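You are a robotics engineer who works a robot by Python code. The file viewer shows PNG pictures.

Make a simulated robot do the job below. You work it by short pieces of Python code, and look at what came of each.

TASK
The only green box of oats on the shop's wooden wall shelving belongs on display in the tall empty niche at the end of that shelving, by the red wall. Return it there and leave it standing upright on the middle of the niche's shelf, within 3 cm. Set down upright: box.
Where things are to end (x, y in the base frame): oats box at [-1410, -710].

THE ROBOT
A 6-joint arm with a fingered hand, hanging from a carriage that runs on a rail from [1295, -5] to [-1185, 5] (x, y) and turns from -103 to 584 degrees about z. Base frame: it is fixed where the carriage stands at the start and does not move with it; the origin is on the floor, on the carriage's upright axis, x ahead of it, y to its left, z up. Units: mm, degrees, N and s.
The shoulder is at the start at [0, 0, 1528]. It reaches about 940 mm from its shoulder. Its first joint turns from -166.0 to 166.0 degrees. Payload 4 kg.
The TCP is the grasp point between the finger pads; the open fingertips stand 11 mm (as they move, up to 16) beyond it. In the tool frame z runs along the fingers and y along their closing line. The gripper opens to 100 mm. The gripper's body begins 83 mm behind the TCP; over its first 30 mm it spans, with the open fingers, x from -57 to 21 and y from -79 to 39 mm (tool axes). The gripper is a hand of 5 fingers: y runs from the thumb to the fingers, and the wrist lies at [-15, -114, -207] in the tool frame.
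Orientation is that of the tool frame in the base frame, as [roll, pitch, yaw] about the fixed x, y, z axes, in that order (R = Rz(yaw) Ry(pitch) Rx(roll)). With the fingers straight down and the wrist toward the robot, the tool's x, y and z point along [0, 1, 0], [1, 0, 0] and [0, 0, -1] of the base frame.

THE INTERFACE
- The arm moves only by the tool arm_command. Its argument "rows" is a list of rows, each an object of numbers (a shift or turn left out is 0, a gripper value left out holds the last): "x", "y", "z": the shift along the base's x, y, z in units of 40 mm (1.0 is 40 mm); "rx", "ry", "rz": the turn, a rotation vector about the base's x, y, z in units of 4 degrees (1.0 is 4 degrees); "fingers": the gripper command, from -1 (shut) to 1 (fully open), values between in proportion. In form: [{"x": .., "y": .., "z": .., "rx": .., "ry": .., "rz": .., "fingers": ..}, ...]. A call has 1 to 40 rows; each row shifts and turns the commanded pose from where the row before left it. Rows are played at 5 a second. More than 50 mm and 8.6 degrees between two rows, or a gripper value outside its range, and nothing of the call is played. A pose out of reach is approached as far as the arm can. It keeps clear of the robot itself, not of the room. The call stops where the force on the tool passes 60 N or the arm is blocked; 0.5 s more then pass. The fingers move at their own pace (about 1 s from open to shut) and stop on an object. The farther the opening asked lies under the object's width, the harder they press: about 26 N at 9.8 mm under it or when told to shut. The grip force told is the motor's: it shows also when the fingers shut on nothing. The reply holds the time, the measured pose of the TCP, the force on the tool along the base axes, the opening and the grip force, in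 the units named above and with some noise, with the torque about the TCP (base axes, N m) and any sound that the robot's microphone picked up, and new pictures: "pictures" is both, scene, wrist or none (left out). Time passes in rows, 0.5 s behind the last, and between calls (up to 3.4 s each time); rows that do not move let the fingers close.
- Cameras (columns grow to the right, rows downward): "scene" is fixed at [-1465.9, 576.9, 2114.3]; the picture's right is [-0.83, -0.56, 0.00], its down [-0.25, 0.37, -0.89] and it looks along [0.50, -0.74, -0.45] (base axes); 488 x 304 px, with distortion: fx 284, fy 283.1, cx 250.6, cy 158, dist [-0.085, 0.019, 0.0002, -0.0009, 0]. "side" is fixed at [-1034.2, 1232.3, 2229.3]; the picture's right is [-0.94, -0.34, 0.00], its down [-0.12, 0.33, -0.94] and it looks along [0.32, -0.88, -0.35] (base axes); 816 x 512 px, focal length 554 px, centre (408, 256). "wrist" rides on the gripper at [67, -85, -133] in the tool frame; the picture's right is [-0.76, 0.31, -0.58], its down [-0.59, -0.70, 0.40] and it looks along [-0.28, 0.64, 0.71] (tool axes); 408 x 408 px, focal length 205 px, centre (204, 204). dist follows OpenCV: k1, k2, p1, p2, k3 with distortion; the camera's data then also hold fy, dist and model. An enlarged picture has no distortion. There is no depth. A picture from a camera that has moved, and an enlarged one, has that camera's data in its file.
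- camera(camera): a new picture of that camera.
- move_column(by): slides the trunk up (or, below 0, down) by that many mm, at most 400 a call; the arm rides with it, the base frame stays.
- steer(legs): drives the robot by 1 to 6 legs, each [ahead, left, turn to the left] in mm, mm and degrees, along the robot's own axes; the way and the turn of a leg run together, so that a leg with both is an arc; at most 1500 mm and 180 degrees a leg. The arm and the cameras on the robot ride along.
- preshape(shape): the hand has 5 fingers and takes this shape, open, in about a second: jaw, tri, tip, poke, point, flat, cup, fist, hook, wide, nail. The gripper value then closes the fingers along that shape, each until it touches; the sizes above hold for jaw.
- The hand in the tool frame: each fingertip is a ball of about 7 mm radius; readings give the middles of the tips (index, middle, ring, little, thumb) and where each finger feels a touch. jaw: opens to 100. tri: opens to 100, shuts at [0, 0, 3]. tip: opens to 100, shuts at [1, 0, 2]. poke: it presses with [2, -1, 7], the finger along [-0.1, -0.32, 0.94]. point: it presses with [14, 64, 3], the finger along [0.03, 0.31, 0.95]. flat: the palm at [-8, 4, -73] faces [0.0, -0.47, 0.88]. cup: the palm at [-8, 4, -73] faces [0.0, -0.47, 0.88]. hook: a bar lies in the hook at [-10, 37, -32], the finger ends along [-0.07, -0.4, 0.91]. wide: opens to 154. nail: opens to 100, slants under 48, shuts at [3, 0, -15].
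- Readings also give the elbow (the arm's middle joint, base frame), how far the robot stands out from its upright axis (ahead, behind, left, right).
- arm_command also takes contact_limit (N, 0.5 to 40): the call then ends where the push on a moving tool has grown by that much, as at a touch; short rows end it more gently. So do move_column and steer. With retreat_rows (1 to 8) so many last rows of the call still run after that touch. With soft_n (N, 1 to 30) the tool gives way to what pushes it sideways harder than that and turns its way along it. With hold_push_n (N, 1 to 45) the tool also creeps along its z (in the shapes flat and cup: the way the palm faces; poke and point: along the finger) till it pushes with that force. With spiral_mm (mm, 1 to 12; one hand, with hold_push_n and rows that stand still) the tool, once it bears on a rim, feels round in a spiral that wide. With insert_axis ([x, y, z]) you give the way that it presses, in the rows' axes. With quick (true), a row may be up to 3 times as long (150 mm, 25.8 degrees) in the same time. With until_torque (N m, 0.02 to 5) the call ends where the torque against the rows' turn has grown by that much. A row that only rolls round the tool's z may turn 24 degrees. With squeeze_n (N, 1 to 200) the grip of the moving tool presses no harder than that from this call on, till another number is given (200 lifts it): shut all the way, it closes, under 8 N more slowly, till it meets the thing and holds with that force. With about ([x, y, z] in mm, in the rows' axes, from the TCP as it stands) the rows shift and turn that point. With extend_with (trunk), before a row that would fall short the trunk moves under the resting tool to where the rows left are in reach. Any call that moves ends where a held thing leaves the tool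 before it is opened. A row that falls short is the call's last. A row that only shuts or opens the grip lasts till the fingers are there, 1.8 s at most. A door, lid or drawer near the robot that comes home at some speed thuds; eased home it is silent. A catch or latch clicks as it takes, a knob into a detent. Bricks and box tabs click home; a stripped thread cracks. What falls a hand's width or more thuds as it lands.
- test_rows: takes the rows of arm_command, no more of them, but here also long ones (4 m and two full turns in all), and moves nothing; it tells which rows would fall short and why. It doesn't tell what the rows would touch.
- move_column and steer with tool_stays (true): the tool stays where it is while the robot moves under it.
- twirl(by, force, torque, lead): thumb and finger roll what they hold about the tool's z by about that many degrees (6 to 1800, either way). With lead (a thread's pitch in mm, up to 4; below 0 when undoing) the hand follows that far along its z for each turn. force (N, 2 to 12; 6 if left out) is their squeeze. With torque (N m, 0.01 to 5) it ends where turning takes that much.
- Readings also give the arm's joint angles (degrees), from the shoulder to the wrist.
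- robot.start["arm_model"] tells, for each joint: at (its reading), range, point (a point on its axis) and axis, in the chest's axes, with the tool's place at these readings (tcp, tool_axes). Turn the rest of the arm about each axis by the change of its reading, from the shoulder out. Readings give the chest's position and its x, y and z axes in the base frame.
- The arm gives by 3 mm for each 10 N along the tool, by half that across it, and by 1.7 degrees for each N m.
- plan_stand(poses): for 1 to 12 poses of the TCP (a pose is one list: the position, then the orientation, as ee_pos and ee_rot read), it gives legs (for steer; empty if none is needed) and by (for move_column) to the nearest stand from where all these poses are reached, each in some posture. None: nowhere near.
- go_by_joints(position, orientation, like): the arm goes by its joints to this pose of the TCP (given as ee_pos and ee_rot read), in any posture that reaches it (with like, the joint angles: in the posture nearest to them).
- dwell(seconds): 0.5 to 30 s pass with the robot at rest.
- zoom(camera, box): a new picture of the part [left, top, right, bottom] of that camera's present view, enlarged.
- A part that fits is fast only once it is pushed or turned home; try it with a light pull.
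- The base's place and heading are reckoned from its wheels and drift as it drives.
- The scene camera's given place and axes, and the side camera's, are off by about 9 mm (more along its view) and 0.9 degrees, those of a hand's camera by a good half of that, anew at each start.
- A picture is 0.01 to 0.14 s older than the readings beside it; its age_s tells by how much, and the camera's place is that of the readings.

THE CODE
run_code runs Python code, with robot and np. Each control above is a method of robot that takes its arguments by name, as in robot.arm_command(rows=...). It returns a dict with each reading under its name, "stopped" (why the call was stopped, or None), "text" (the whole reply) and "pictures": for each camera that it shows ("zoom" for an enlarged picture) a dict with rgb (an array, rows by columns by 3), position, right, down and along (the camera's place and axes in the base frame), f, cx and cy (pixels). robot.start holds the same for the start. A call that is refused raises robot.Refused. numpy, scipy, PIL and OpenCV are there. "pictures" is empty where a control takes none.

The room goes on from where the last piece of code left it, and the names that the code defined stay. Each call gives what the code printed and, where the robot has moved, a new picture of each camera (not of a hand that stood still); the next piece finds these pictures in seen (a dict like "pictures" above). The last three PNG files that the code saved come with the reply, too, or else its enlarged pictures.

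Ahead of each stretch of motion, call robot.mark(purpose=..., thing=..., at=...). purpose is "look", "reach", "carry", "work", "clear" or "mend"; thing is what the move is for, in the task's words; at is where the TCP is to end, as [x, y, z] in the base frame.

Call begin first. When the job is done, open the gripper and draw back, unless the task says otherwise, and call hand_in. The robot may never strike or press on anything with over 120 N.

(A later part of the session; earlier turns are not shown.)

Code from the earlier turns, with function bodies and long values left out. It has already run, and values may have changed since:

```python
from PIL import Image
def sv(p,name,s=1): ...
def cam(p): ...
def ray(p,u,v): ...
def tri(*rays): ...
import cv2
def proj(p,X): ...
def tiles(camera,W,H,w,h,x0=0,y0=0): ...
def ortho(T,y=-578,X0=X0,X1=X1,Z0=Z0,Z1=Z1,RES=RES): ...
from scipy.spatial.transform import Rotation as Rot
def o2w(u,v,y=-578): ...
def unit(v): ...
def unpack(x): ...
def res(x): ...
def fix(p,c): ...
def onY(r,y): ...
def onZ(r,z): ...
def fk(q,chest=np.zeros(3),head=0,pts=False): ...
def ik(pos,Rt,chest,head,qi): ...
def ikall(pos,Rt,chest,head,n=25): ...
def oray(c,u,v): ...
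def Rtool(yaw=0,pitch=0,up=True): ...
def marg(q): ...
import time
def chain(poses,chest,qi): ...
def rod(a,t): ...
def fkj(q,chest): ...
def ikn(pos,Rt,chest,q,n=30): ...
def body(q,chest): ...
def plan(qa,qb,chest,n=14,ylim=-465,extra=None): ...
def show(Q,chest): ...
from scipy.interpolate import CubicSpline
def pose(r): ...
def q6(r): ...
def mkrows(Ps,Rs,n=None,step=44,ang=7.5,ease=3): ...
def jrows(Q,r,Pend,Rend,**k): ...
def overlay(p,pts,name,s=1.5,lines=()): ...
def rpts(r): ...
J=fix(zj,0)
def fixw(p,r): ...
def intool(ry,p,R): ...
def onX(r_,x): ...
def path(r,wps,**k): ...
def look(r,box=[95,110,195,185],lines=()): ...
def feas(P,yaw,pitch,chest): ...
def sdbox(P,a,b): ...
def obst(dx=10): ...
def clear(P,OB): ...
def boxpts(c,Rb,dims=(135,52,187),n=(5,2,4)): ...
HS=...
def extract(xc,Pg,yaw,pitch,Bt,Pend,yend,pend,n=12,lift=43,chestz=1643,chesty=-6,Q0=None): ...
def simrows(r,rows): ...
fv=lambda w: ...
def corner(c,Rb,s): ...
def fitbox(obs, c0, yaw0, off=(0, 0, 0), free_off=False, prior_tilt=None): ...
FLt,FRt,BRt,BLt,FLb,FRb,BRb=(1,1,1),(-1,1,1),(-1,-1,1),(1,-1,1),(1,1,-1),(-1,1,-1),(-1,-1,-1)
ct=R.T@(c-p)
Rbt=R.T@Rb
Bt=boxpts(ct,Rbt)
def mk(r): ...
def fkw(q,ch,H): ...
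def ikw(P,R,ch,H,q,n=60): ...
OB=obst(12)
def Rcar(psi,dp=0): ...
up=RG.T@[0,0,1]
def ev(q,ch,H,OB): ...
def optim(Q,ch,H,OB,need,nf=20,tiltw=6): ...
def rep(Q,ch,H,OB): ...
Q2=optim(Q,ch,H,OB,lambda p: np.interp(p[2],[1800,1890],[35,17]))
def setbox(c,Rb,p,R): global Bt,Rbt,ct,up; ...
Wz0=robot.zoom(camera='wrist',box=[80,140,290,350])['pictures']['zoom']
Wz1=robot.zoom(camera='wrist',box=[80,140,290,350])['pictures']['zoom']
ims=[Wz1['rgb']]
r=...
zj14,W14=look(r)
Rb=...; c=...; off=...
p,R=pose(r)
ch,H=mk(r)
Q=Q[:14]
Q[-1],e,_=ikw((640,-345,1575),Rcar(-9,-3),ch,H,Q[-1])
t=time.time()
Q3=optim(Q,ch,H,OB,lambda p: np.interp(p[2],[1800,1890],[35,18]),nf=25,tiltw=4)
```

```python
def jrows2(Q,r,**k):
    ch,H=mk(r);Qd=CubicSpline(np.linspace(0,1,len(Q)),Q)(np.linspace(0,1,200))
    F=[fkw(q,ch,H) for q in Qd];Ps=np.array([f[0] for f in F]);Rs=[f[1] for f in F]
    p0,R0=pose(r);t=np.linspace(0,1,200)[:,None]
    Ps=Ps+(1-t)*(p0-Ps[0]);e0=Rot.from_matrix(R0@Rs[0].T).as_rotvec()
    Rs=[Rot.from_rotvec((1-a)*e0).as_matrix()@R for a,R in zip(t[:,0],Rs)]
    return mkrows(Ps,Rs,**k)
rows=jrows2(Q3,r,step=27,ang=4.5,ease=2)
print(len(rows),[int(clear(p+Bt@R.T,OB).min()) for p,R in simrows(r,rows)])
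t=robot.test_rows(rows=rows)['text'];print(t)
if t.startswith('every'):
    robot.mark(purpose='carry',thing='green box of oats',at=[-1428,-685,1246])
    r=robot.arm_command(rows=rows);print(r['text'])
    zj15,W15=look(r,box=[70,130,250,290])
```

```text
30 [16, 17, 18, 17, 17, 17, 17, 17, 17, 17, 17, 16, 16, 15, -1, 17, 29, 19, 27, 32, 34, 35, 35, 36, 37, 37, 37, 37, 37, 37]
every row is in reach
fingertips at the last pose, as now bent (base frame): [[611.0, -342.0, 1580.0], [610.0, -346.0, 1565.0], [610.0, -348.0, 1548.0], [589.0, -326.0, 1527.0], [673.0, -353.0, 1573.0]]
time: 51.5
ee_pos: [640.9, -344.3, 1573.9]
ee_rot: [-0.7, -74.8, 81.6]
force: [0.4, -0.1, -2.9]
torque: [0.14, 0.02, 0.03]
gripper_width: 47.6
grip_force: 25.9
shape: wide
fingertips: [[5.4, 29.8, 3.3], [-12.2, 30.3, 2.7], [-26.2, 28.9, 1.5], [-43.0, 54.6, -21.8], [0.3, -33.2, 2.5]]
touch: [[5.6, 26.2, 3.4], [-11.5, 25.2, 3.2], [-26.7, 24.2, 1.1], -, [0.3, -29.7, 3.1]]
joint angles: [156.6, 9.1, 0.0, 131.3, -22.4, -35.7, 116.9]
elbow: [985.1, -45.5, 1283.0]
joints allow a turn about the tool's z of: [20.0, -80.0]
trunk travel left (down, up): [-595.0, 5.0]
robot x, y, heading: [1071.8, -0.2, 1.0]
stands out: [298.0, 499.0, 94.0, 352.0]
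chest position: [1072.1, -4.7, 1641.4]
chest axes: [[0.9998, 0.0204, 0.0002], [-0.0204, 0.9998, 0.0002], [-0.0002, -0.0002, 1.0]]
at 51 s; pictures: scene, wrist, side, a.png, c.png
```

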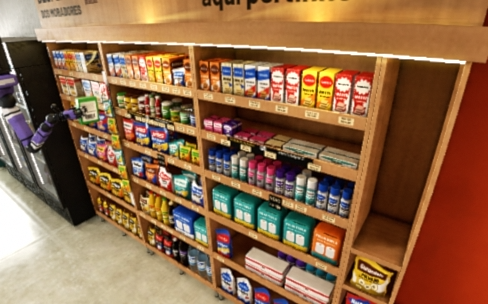

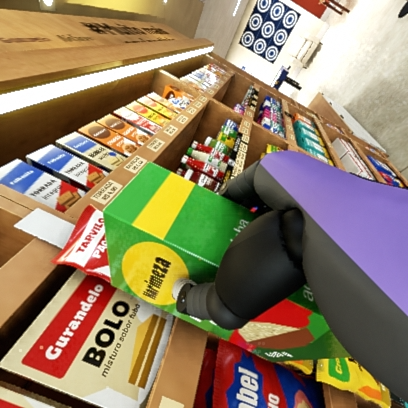

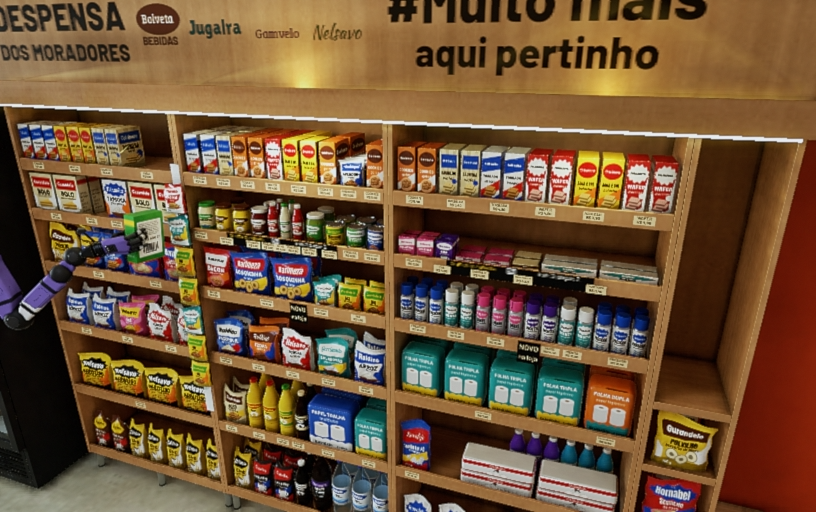

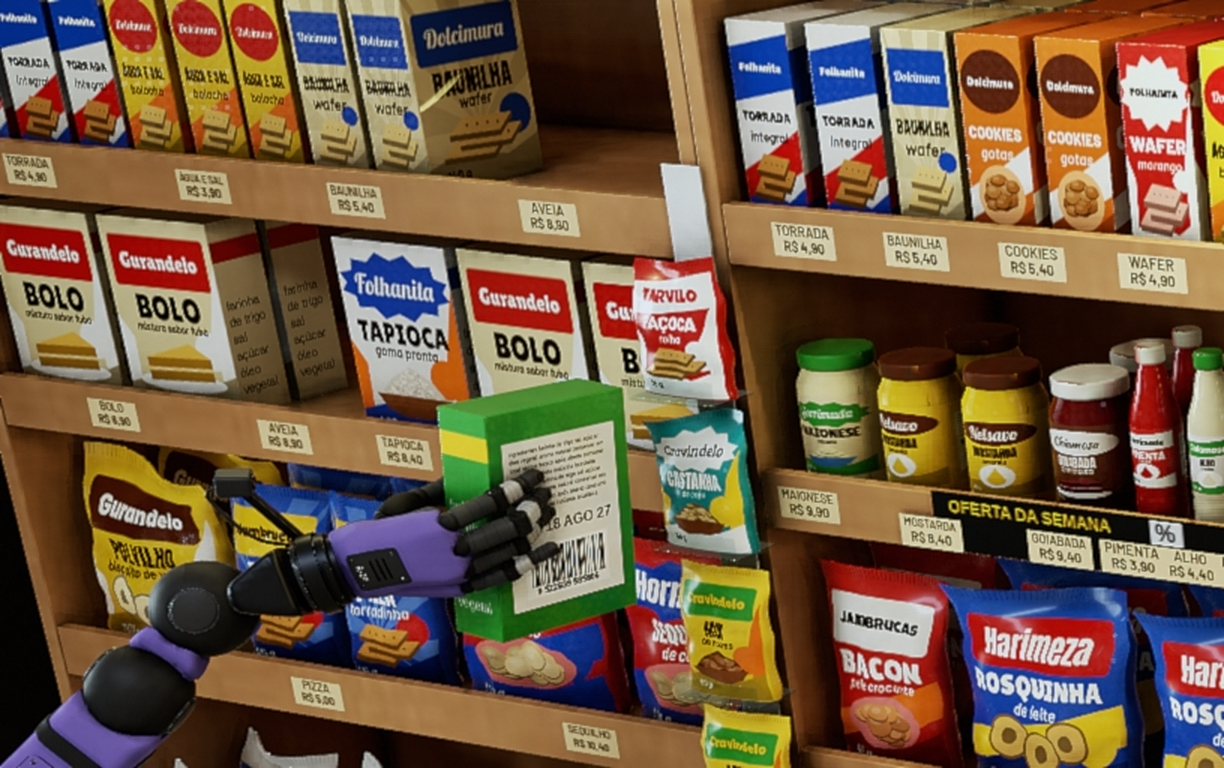

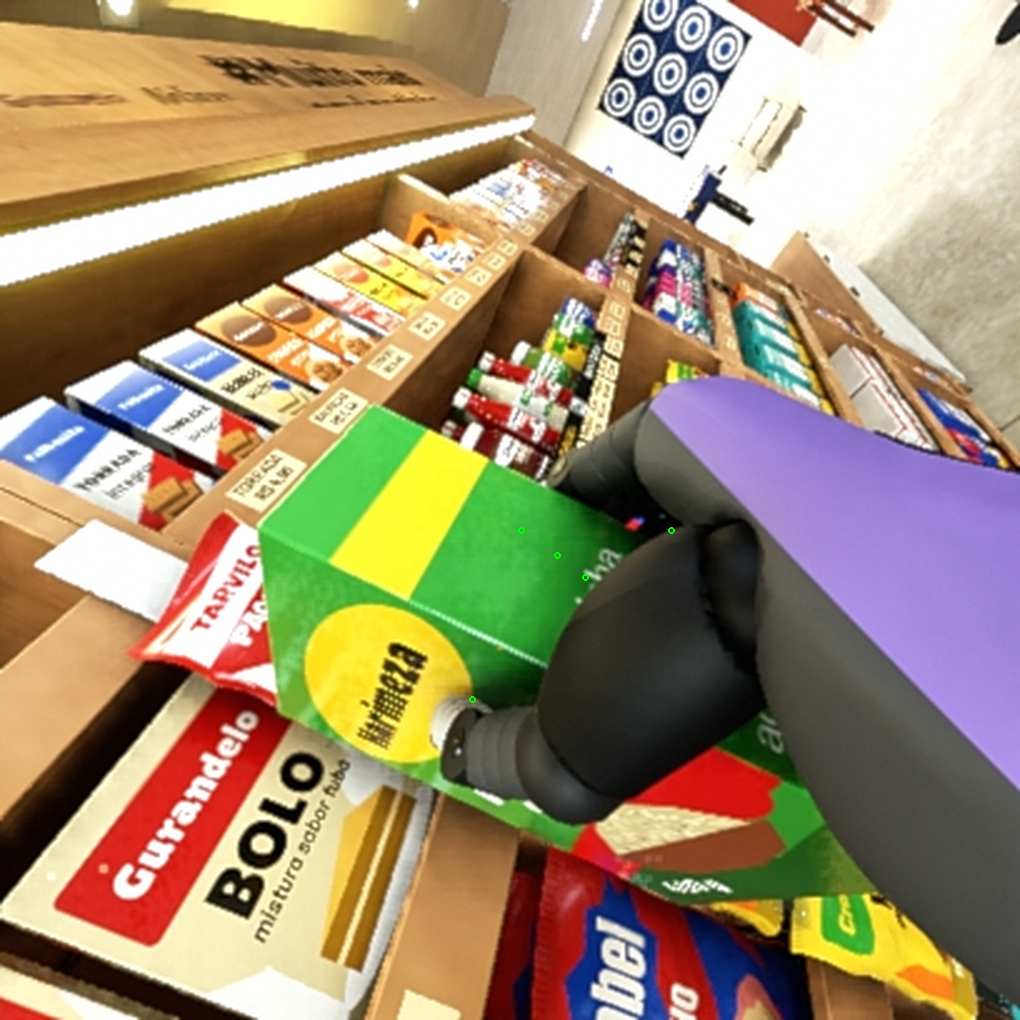

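```python
G=dict(y=-530,X0=900,X1=400,Z0=1950,Z1=1500,RES=0.8)
zs=fix(robot.zoom(camera='side',box=[120,140,220,240])['pictures']['zoom'],0)
a=ortho([J],**G);b=ortho([zs],**G)
Image.fromarray(np.hstack([a,b,cv2.absdiff(a,b)])).save('a.png')
def Rlevel(psi,extra=0):
    # tool orientation with hand yaw psi that holds the box upright
    Rz=Rot.from_euler('z',0).as_matrix()
    R0=Rtool(psi,-17);u=R0@up;ax=np.cross(u,[0,0,1]);R1=Rot.from_rotvec(ax/np.linalg.norm(ax)*np.arcsin(np.linalg.norm(ax))).as_matrix()@R0
    return Rot.from_rotvec(R1[:,1]*np.radians(extra)).as_matrix()@R1
NI=[((-1290,-900,0),(2000,-523,2500)),((-1540,-900,0),(-1522,-523,2500)),((-1540,-900,0),(-1280,-523,1120)),((-2500,-1000,0),(0,-877,2500))]
for psi in (25,30,35,40):
    Rn=Rlevel(psi);Pn=np.array([-1408,-708,1120+93.5])-Rn@ct
    print(psi,Pn.round(0),(clear(Pn+HS[:,:3]@Rn.T,NI)-HS[:,3]).round(0))
Rn=Rlevel(33);Pn=np.array([-1408,-708,1120+93.5])-Rn@ct
for xc in(-1080,-1130,-1175):
    for zc_ in (1341,1441):
        print(xc,zc_,[ (lambda o:(o[0].round(0),round(o[1]),round(o[2])))(ikw(P,Rr,np.array([xc,5,zc_]),H,[140,20,100,-30,-10,110])) for P,Rr in((Pn,Rn),(Pn+[-10,150,30],Rlevel(28)),(Pn+[-30,260,30],Rlevel(15)))])
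```

```text
25 [-1423.  -681.  1246.] [38. 25. 98. 31. 38. 33. 25. 66. 31. 22. 58. 59. 89. 92. 82.]
30 [-1426.  -682.  1246.] [38. 25. 80. 23. 38. 33. 17. 53. 27. 18. 57. 58. 96. 95. 73.]
35 [-1428.  -684.  1246.] [ 36.  25.  61.  17.  30.  33.   9.  40.  24.  15.  56.  58. 103.  99.  64.]
40 [-1430.  -686.  1246.] [ 33.  15.  43.  11.  21.  33.   2.  28.  22.  12.  56.  58. 101. 102.  56.]
-1080 1341 [(array([133.,  42.,  69., -36.,  -4., 113.]), 0, 96), (array([146.,  28., 102., -45., -16., 128.]), 0, 130), (array([156.,  17., 121., -44., -23., 132.]), 0, 104)]
-1080 1441 [(array([133.,  40.,  54., -36.,  10., 103.]), 0, 71), (array([146.,  21.,  93., -43.,  -4., 117.]), 0, 120), (array([155.,   8., 112., -40.,  -9., 119.]), 0, 124)]
-1130 1341 [(array([129.,  37.,  79., -32.,  -8., 114.]), 0, 111), (array([142.,  23., 111., -42., -20., 129.]), 0, 120), (array([151.,  12., 129., -41., -27., 132.]), 0, 88)]
-1130 1441 [(array([129.,  34.,  66., -32.,   5., 106.]), 0, 91), (array([141.,  16., 101., -39.,  -7., 117.]), 0, 127), (array([150.,   2., 119., -36., -12., 118.]), 0, 108)]
-1175 1341 [(array([125.,  33.,  86., -28., -12., 114.]), 0, 120), (array([137.,  19., 117., -38., -24., 127.]), 0, 106), (array([146.,   7., 135., -37., -30., 129.]), 0, 73)]
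-1175 1441 [(array([124.,  29.,  74., -27.,   2., 106.]), 0, 103), (array([136.,  11., 108., -34., -10., 116.]), 0, 125), (array([145.,  -4., 125., -31., -13., 116.]), 0, 94)]
at 51 s; pictures: a.png
```

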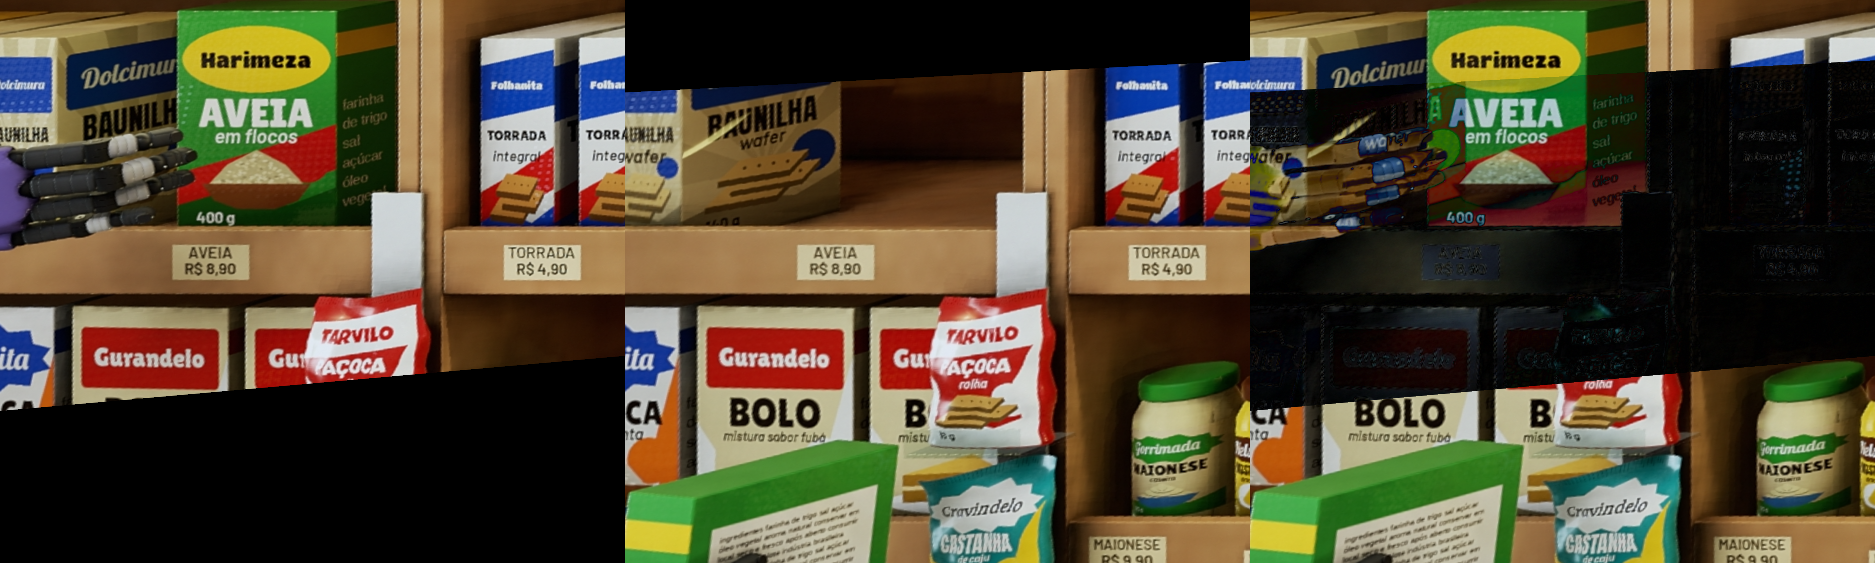

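```python
robot.mark(purpose='carry',thing='green box of oats',at=[-1426,-682,1246])
r=robot.steer(legs=[[-1500,0,0],[-650,0,0]]);print(r['text'])
if r['stopped'] is None and r['grip_force']>15:
    r=robot.move_column(by=-290);print(r['text'])
zj16=fix(robot.zoom(camera='side',box=[580,310,816,490])['pictures']['zoom'],0)
zk16=fix(robot.zoom(camera='scene',box=[270,184,440,304])['pictures']['zoom'],1)
W16=fixw(robot.zoom(camera='wrist',box=[0,0,408,408])['pictures']['zoom'],r)
def rpts(r):
    p,R=pose(r);P=fkw(q6(r),*mk(r))[2]
    return list(P[1:])+[p+R@np.array(t) for t in r['fingertips']]+[p+R@np.array([67,-85,-133])]
NL=[((-1290,-524,1120),(-1522,-524,1120)),((-1522,-524,1120),(-1522,-524,1500)),((-1290,-524,1120),(-1290,-524,1500)),((-1522,-524,1120),(-1522,-876,1120)),((-1290,-876,1120),(-1522,-876,1120)),((-1522,-876,1120),(-1522,-876,1500)),((-1290,-524,1120),(-1290,-876,1120))]
overlay(zj16,rpts(r),'a.png',1.5,NL);overlay(zk16,rpts(r),'b.png',2.5,NL);overlay(W16,rpts(r)[5:10],'c.png',2.5,NL)
```

```text
time: 62.3
ee_pos: [-1520.6, -335.0, 1574.3]
ee_rot: [-0.5, -74.9, 81.5]
force: [-0.3, -0.7, -4.1]
torque: [0.08, 0.01, -0.02]
gripper_width: 47.6
grip_force: 26.4
shape: wide
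fingertips: [[5.4, 29.8, 3.3], [-10.4, 30.3, 2.9], [-28.4, 28.2, -0.3], [-43.0, 54.6, -21.8], [-1.6, -32.3, 3.8]]
touch: [[6.3, 26.0, 4.9], [-10.1, 25.4, 3.1], [-26.6, 23.8, 0.0], -, [-1.2, -29.4, 2.3]]
joint angles: [156.7, 9.2, 0.0, 131.3, -22.5, -35.7, 117.0]
elbow: [-1173.4, -33.7, 1283.0]
trunk travel left (down, up): [-595.0, 5.0]
robot x, y, heading: [-1087.4, 5.2, 1.0]
stands out: [298.0, 499.0, 94.0, 352.0]
chest position: [-1088.3, 5.1, 1642.2]
chest axes: [[0.9998, 0.0176, 0.0002], [-0.0176, 0.9998, 0.0002], [-0.0002, -0.0002, 1.0]]
time: 66.3
ee_pos: [-1520.1, -333.2, 1285.0]
ee_rot: [-0.8, -74.8, 81.7]
force: [0.0, 0.4, -4.2]
torque: [0.09, 0.01, -0.01]
gripper_width: 47.5
grip_force: 26.0
shape: wide
fingertips: [[5.4, 29.8, 3.3], [-10.5, 30.5, 4.1], [-27.7, 29.5, 1.6], [-43.0, 54.6, -21.8], [-0.3, -33.0, 3.3]]
touch: [[5.7, 26.2, 3.8], [-10.0, 25.4, 2.6], [-27.1, 24.0, 1.0], -, [0.2, -28.8, 3.1]]
joint angles: [156.6, 9.0, 0.0, 131.2, -22.4, -35.5, 116.9]
elbow: [-1176.6, -34.8, 993.4]
trunk travel left (down, up): [-305.0, 295.0]
robot x, y, heading: [-1087.8, 5.2, 1.0]
stands out: [298.0, 499.0, 94.0, 352.0]
chest position: [-1087.9, 5.4, 1353.8]
chest axes: [[0.9998, 0.0176, 0.0002], [-0.0176, 0.9998, 0.0002], [-0.0002, -0.0002, 1.0]]
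at 66 s; pictures: scene, wrist, side, a.png, b.png, c.png
```

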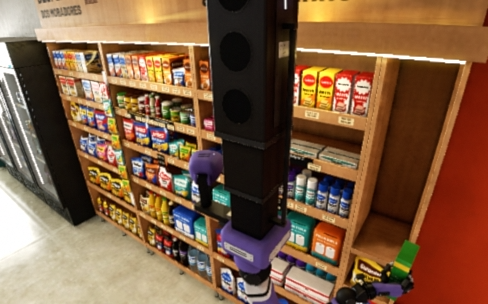

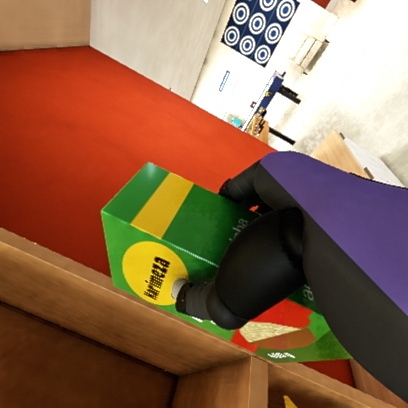

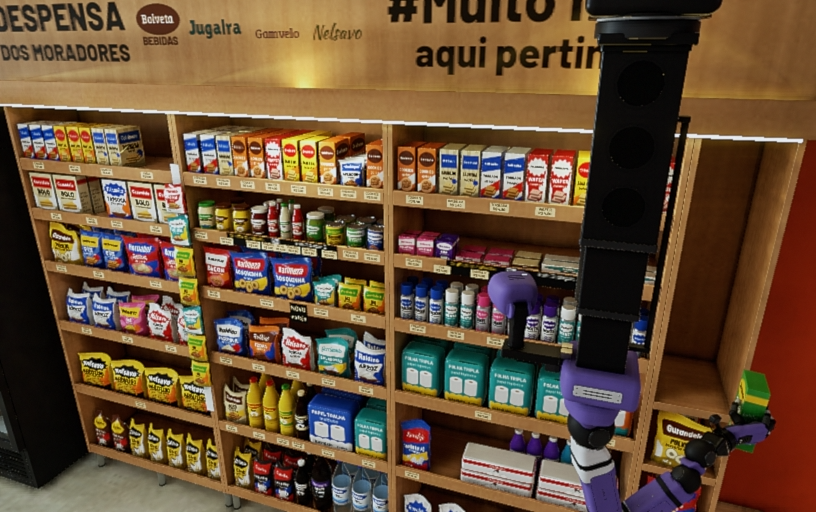

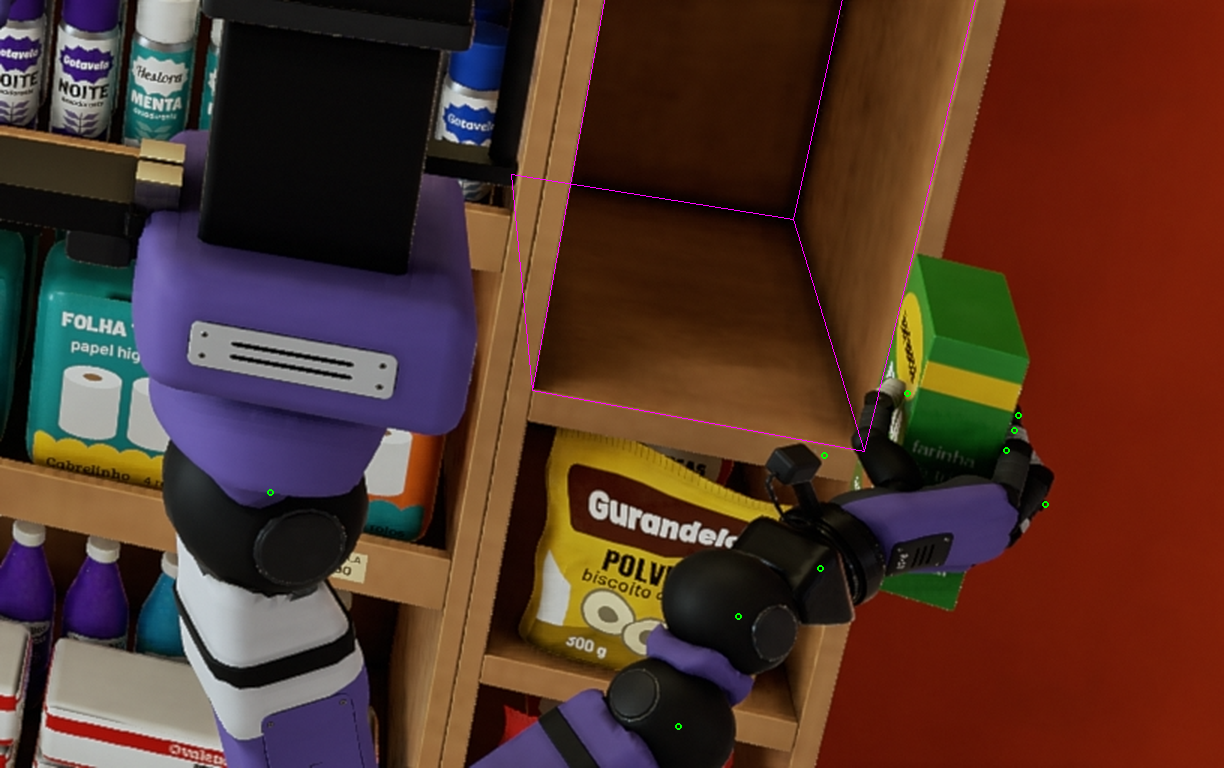

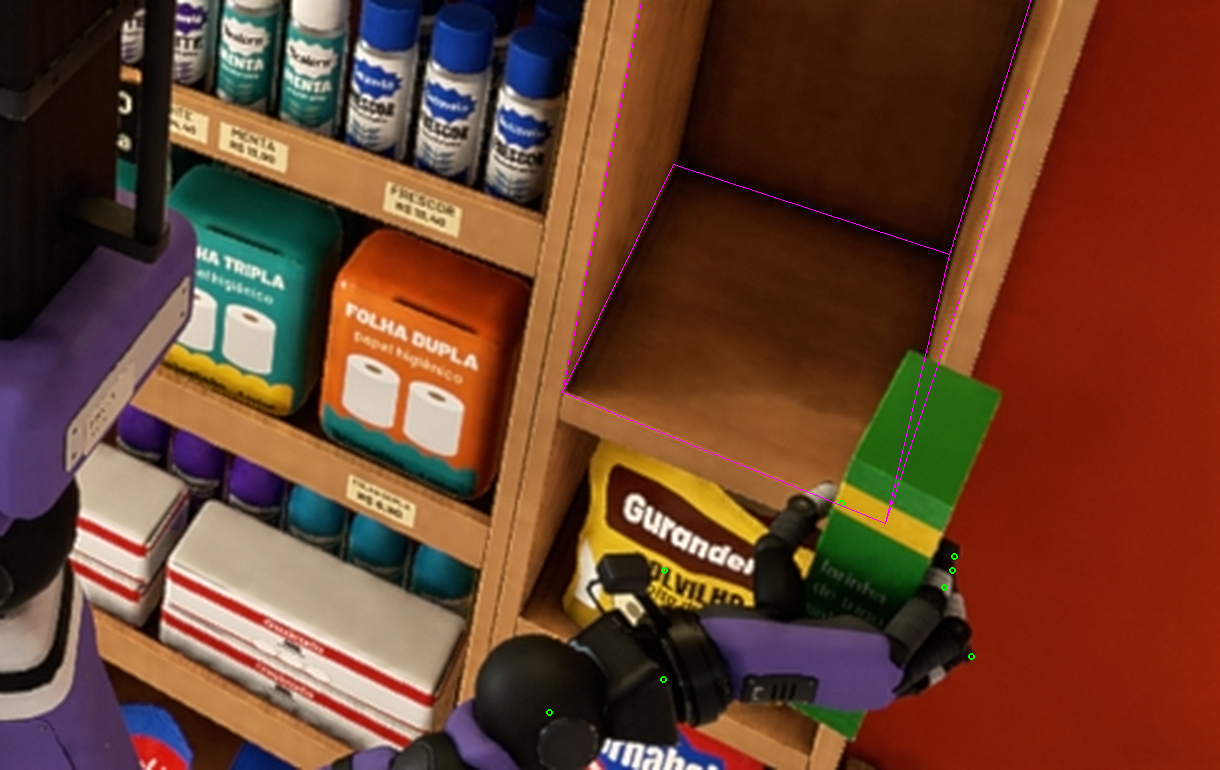

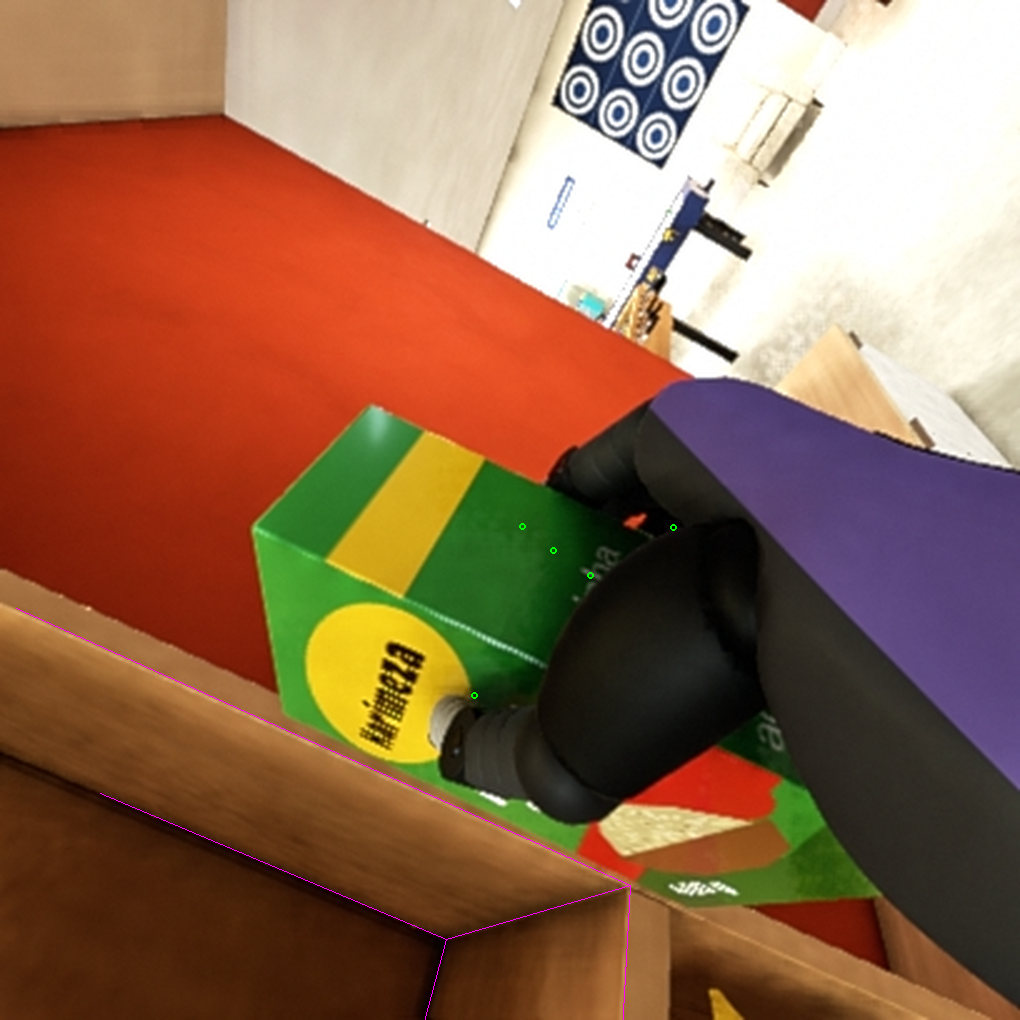

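```python
c,Rb,off=fitbox([(W16,2.5,(254,527),FRt,0),(W16,2.5,(283,712),FLt,0),(W16,2.5,(372,405),BRt,0),
 (zj16,1.5,(918,254),FLt,1),(zj16,1.5,(933,337),FRt,1),(zj16,1.5,(1028,358),BRt,1),(zj16,1.5,(1003,274),BLt,1),(zj16,1.5,(955,610),BRb,1),
 (zk16,2.5,(910,351),FLt,1),(zk16,2.5,(855,458),FRt,1),(zk16,2.5,(953,503),BRt,1),(zk16,2.5,(1001,391),BLt,1),(zk16,2.5,(852,739),BRb,1)],(-1525,-365,1250),-97,(0,0,0),free_off=True)
p,R=pose(r);setbox(c,Rb,p,R);print(np.degrees(np.arctan2(Rbt[2,2],Rbt[0,2])))
ctrue=c+off;print('true centre',ctrue,'reckoned',p+R@ct,'offset',ctrue-(p+R@ct))
X,e=tri(ray(zj16,729/1.5,610/1.5),ray(zk16,540/2.5,703/2.5));print('wrist ball',X,e,fkw(q6(r),*mk(r))[2][4])
```

```text
fit [-1514.1  -363.8  1253.7     2.4     5.9   -96.6    -1.     -1.8    -4.4] res 2.4
centre in tool [-40.9   -3.46  20.03]
[[-0.36  0.05  0.93]
 [-0.04 -1.    0.03]
 [ 0.93 -0.03  0.36]]
z 1149.8558757226563 1351.7390104715262
21.184287906248944
true centre [-1515.04  -365.55  1249.3 ] reckoned [-1521.3   -363.44  1250.8 ] offset [ 6.26 -2.11 -1.5 ]
wrist ball [-1370.2  -158.6  1219.3] [0.1, 0.1] [-1376.08  -158.09  1216.25]
at 66 s; pictures: none, as the robot has not moved
```

```python
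offN=np.array([6,-1,1.])
NI=[((-1290,-900,0),(2000,-523,2500)),((-1540,-900,0),(-1522,-523,2500)),((-1540,-900,0),(-1280,-523,1120)),((-2500,-1000,0),(0,-877,2500)),((-1520,-900,0),(-1290,-505,1095))]
NIr=[(np.array(a)-offN,np.array(b)-offN) for a,b in NI]
# mean box pose in the hand (roll sways about 1 degree)
Rbt=Rot.from_euler('z',-1.2,degrees=True).as_matrix()@Rbt;print(Rbt)
up=Rbt[:,2];Bt=boxpts(ct,Rbt)
Rn=Rtool(28,-20);cT=np.array([-1408,-706,1120+93.5])-offN
Pn=cT-Rn@ct;print(Pn,'box up',Rn@up)
rows=path(r,[((-1462,-385,1283),Rtool(8,-17)),((-1426,-480,1277),Rtool(20,-19)),((-1425,-580,1270),Rtool(26,-20)),(Pn+[0,0,17],Rn)],step=28,ang=4,ease=3)
HS2=np.vstack([HS,[[-43,55,-22,8],[-46,55,-50,9]]])
ok=True
for p,R in simrows(r,rows):
    cb=clear(p+Bt@R.T,NIr).min();chh=clear(p+HS2[:,:3]@R.T,NIr)-HS2[:,3];print(p.round(0),round(cb),round(chh.min()),chh.argmin());ok&=cb>8 and chh.min()>12
t=robot.test_rows(rows=rows)['text'];print(ok,len(rows),t)
```

```text
[[-0.36  0.03  0.93]
 [-0.04 -1.    0.01]
 [ 0.93 -0.03  0.36]]
[-1432.46  -677.65  1244.08] box up [-0.   -0.02  1.  ]
[-1517.  -335.  1285.] 82 176 13
[-1510.  -339.  1285.] 79 175 13
[-1500.  -345.  1285.] 71 169 11
[-1487.  -356.  1284.] 62 157 11
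[-1475.  -368.  1284.] 60 143 11
[-1462.  -384.  1283.] 54 127 11
[-1450.  -405.  1282.] 38 108 15
[-1438.  -429.  1280.] 31 85 15
[-1430.  -454.  1279.] 31 65 15
[-1426.  -480.  1277.] 29 48 15
[-1426.  -507.  1275.] 28 37 16
[-1425.  -533.  1273.] 27 30 9
[-1425.  -559.  1272.] 26 27 9
[-1425.  -586.  1270.] 24 26 9
[-1426.  -612.  1267.] 22 25 9
[-1428.  -638.  1265.] 19 23 9
[-1430.  -658.  1263.] 17 21 9
[-1432.  -671.  1262.] 16 19 9
[-1432.  -678.  1261.] 15 18 9
True 19 every row is in reach
fingertips at the last pose, as now bent (base frame): [[-1459.0, -694.0, 1267.0], [-1456.0, -699.0, 1251.0], [-1454.0, -701.0, 1235.0], [-1484.0, -698.0, 1212.0], [-1403.0, -665.0, 1261.0]]
at 66 s; pictures: scene, wrist, side
```

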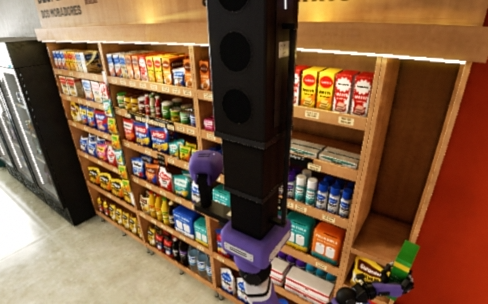

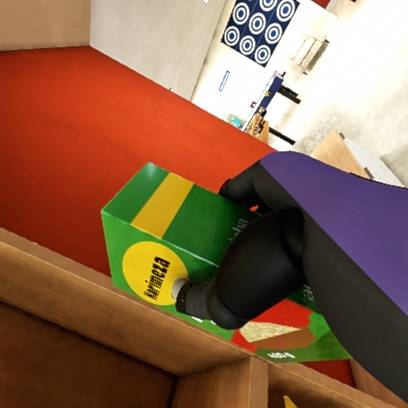

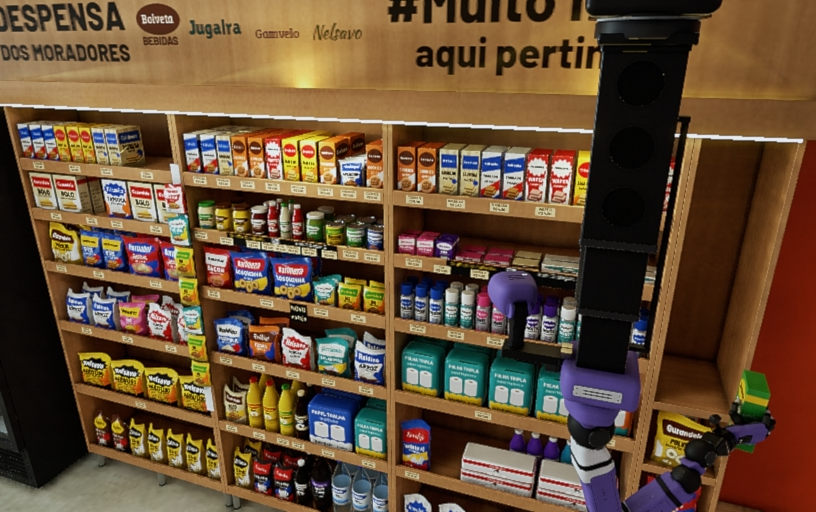

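```python
robot.mark(purpose='carry',thing='green box of oats',at=[-1432,-678,1244])
r=robot.arm_command(rows=rows);print(r['text'])
def lookN(r):
    a=fix(robot.zoom(camera='side',box=[610,300,790,450])['pictures']['zoom'],0)
    b=fix(robot.zoom(camera='scene',box=[320,180,440,285])['pictures']['zoom'],1)
    w=fixw(robot.zoom(camera='wrist',box=[0,0,408,408])['pictures']['zoom'],r)
    overlay(a,[(-1410,-710,1120)],'a.png',1.5,NL);overlay(b,[(-1410,-710,1120)],'b.png',2.5,NL);overlay(w,[],'c.png',2.5,NL);return a,b,w
zj17,zk17,W17=lookN(r)
```

```text
time: 70.8
ee_pos: [-1433.6, -677.3, 1260.0]
ee_rot: [0.1, -70.2, 117.8]
force: [0.4, 0.1, -3.6]
torque: [0.09, 0.09, 0.01]
gripper_width: 47.4
grip_force: 25.9
shape: wide
fingertips: [[5.4, 29.8, 3.3], [-10.5, 30.5, 4.1], [-27.0, 29.0, -0.6], [-43.0, 54.6, -21.8], [-0.3, -33.0, 3.3]]
touch: [[6.1, 25.9, 3.8], [-11.3, 25.1, 2.6], [-27.7, 24.0, 0.0], -, [-0.4, -29.7, 2.6]]
joint angles: [130.4, 38.4, 0.0, 74.4, -27.5, -4.5, 112.9]
elbow: [-1252.7, -195.1, 1087.4]
joints allow a turn about the tool's z of: [50.0, -50.0]
trunk travel left (down, up): [-305.0, 295.0]
robot x, y, heading: [-1087.8, 5.2, 1.0]
stands out: [298.0, 430.0, 100.0, 710.0]
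chest position: [-1088.0, 5.5, 1353.8]
chest axes: [[0.9998, 0.0176, 0.0001], [-0.0176, 0.9998, 0.0003], [-0.0001, -0.0003, 1.0]]
at 71 s; pictures: scene, wrist, side, a.png, b.png, c.png
```

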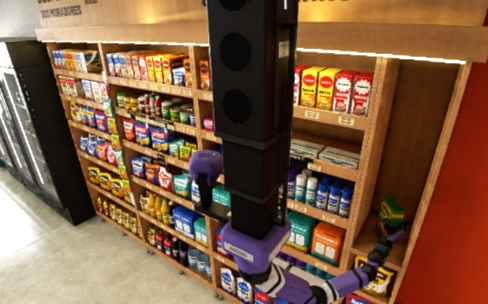

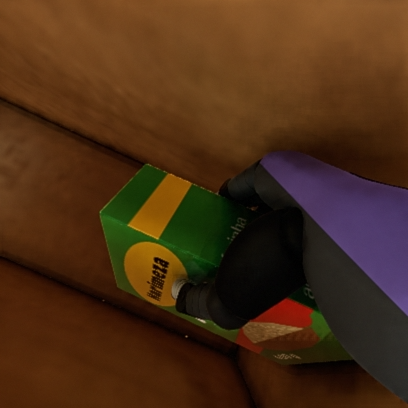

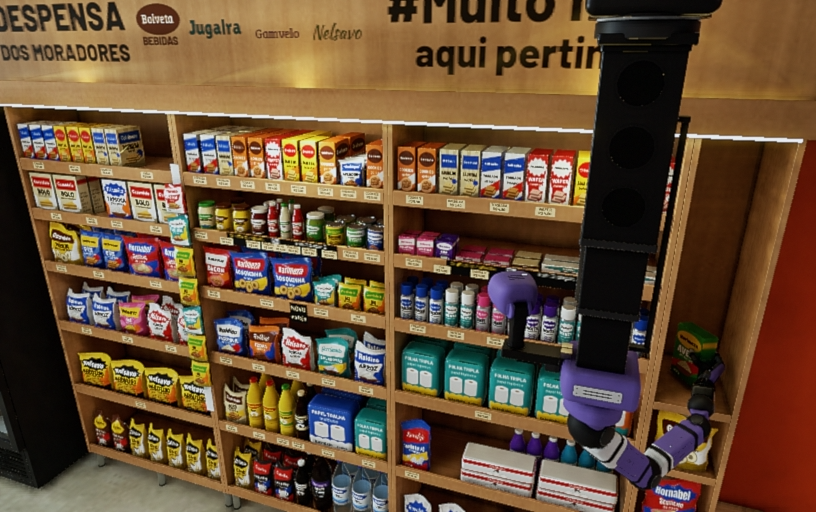

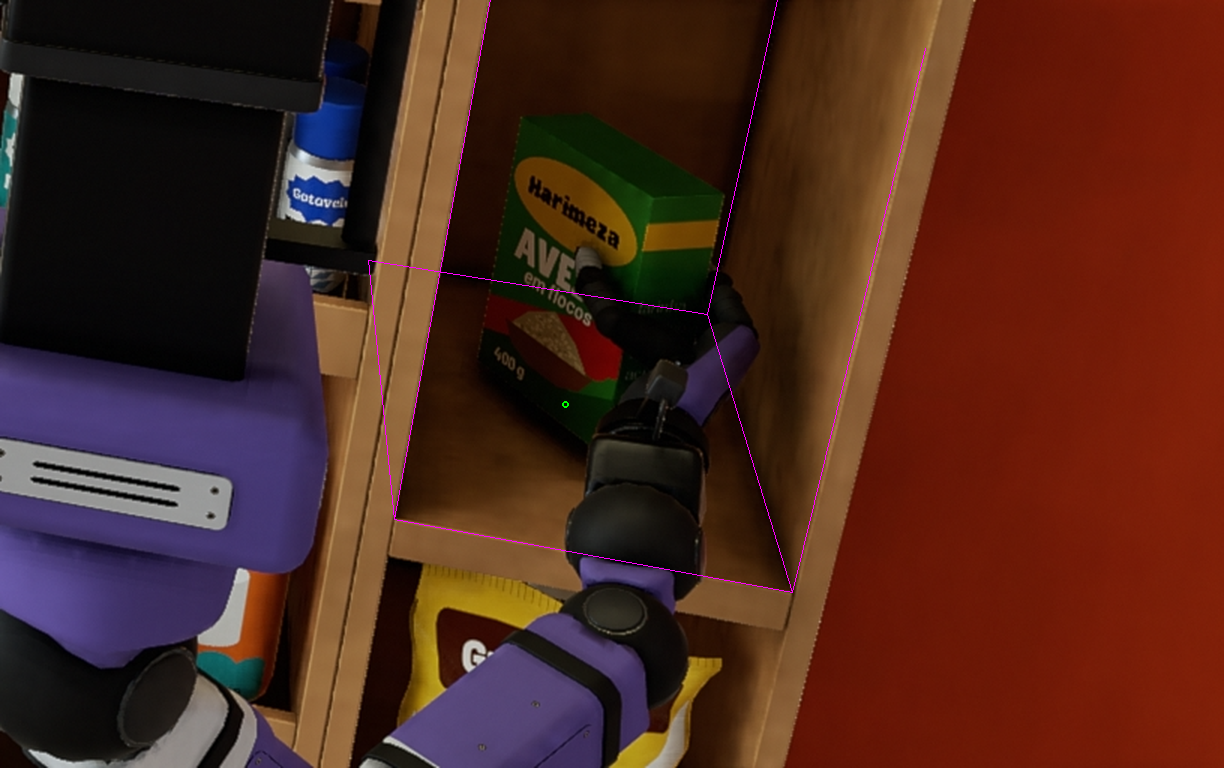

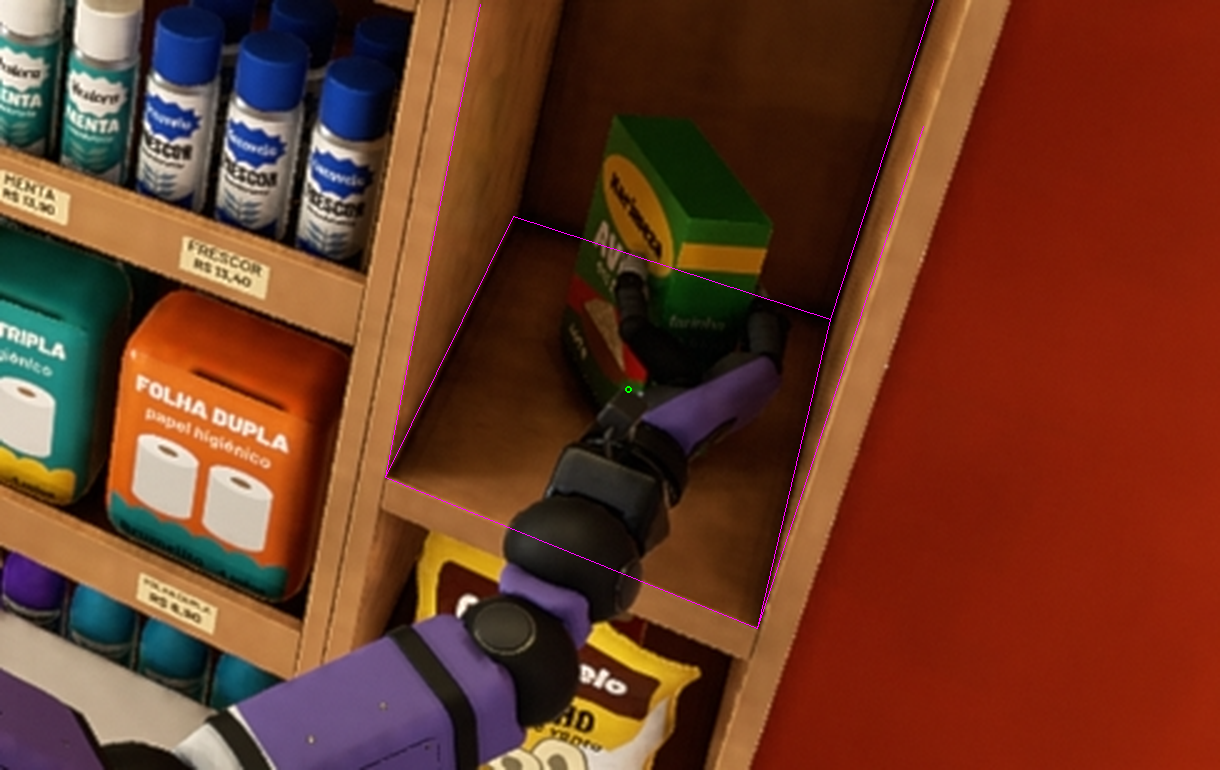

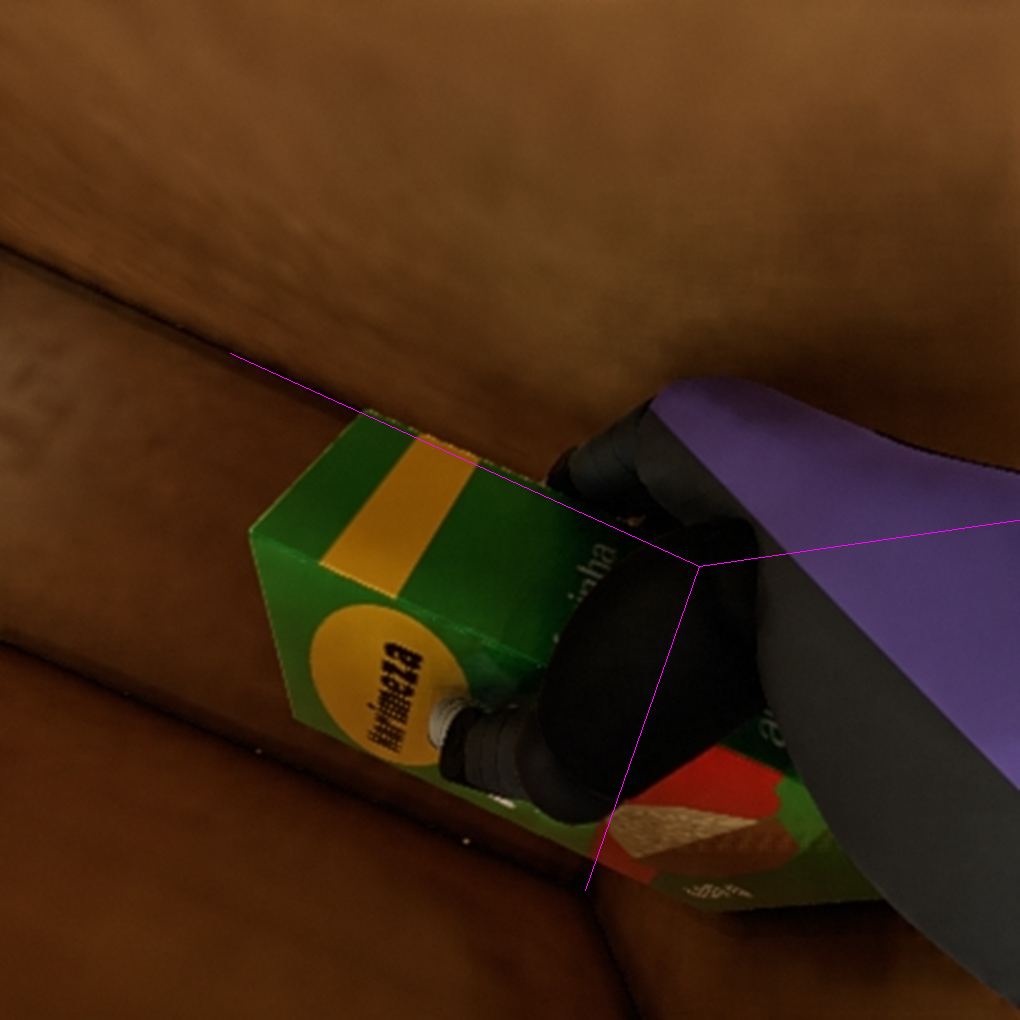

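```python
c,Rb,off=fitbox([(W17,2.5,(249,530),FRt,0),(W17,2.5,(294,716),FLt,0),(W17,2.5,(367,409),BRt,0),(W17,2.5,(714,911),FLb,0),
 (zj17,1.5,(521,117),FLt,1),(zj17,1.5,(653,197),FRt,1),(zj17,1.5,(724,195),BRt,1),(zj17,1.5,(588,114),BLt,1),(zj17,1.5,(478,362),FLb,1),
 (zk17,2.5,(616,114),FLt,1),(zk17,2.5,(684,219),FRt,1),(zk17,2.5,(773,223),BRt,1),(zk17,2.5,(690,119),BLt,1)],(-1410,-705,1230),-60,(0,0,0),free_off=True)
p,R=pose(r);setbox(c,Rb,p,R);print(np.degrees(np.arctan2(Rbt[2,2],Rbt[0,2])))
ctrue=c+off;print('true centre',ctrue,'reckoned',p+R@ct,'offset',ctrue-(p+R@ct),'up',Rb[:,2])
print([corner(ctrue,Rb,(a,b,-1)).round(0) for a in(-1,1) for b in(-1,1)])
print((clear(p+HS2[:,:3]@R.T,NIr)-HS2[:,3]).round(0))
```

```text
fit [-1411.3  -693.9  1227.      2.3     4.3   -60.3     0.1    -5.3    -1.4] res 2.1
centre in tool [-42.53  -3.21  12.48]
[[-0.41  0.05  0.91]
 [-0.03 -1.    0.04]
 [ 0.91 -0.01  0.41]]
z 1124.9749317224534 1323.4386851765041
24.14236921891791
true centre [-1411.21  -699.23  1225.64] reckoned [-1418.55  -698.92  1224.21] offset [ 7.33 -0.3   1.43] up [ 0.   -0.08  1.  ]
[array([-1468.,  -647.,  1136.]), array([-1421.,  -620.,  1139.]), array([-1402.,  -763.,  1126.]), array([-1355.,  -736.,  1129.])]
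[42. 34. 85. 25. 43. 43. 18. 56. 27. 17. 56. 56. 96. 96. 75. 35. 22.]
at 71 s; pictures: none, as the robot has not moved
```

```python
rows=path(r,[((-1432,-680,1252),Rtool(28,-22)),((-1431.5,-681,1243),Rtool(28,-22.5))],step=3.5,ang=1,ease=1)
p,R=simrows(r,rows)[-1];print(len(rows),(clear(p+HS2[:,:3]@R.T,NIr)-HS2[:,3]).round(0))
robot.mark(purpose='carry',thing='green box of oats',at=[-1431,-681,1245])
r=robot.arm_command(rows=rows,contact_limit=6);print(r['text'])
zj18,zk18,W18=lookN(r)
```

```text
7 [21. 10. 86. 29. 27. 21. 21. 59. 31. 20. 59. 58. 93. 94. 77. 38. 26.]
time: 73.0
ee_pos: [-1431.8, -680.8, 1246.8]
ee_rot: [-0.6, -67.1, 118.3]
force: [-0.9, 0.2, -0.6]
torque: [0.01, 0.09, -0.01]
gripper_width: 47.3
grip_force: 26.3
shape: wide
fingertips: [[5.4, 29.8, 3.3], [-10.5, 30.5, 4.1], [-27.0, 29.0, -0.6], [-43.0, 54.6, -21.8], [0.6, -32.5, 3.3]]
touch: [[5.6, 26.0, 4.5], [-10.2, 25.5, 3.6], [-26.7, 24.3, 0.0], -, [1.5, -28.9, 2.5]]
joint angles: [129.3, 37.9, 0.0, 71.2, -25.4, 0.9, 112.8]
elbow: [-1248.6, -194.7, 1083.8]
joints allow a turn about the tool's z of: [50.0, -40.0]
trunk travel left (down, up): [-307.0, 293.0]
robot x, y, heading: [-1087.8, 5.2, 1.0]
stands out: [298.0, 428.0, 100.0, 715.0]
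chest position: [-1088.1, 5.3, 1353.7]
chest axes: [[0.9998, 0.0177, 0.0], [-0.0177, 0.9998, 0.0001], [0.0, -0.0001, 1.0]]
stopped in row 7: the force on the tool changed by as much as was asked; the commanded pose now lies on the row's line, as far along as the tool got
at 73 s; pictures: scene, wrist, side, a.png, b.png, c.png
```

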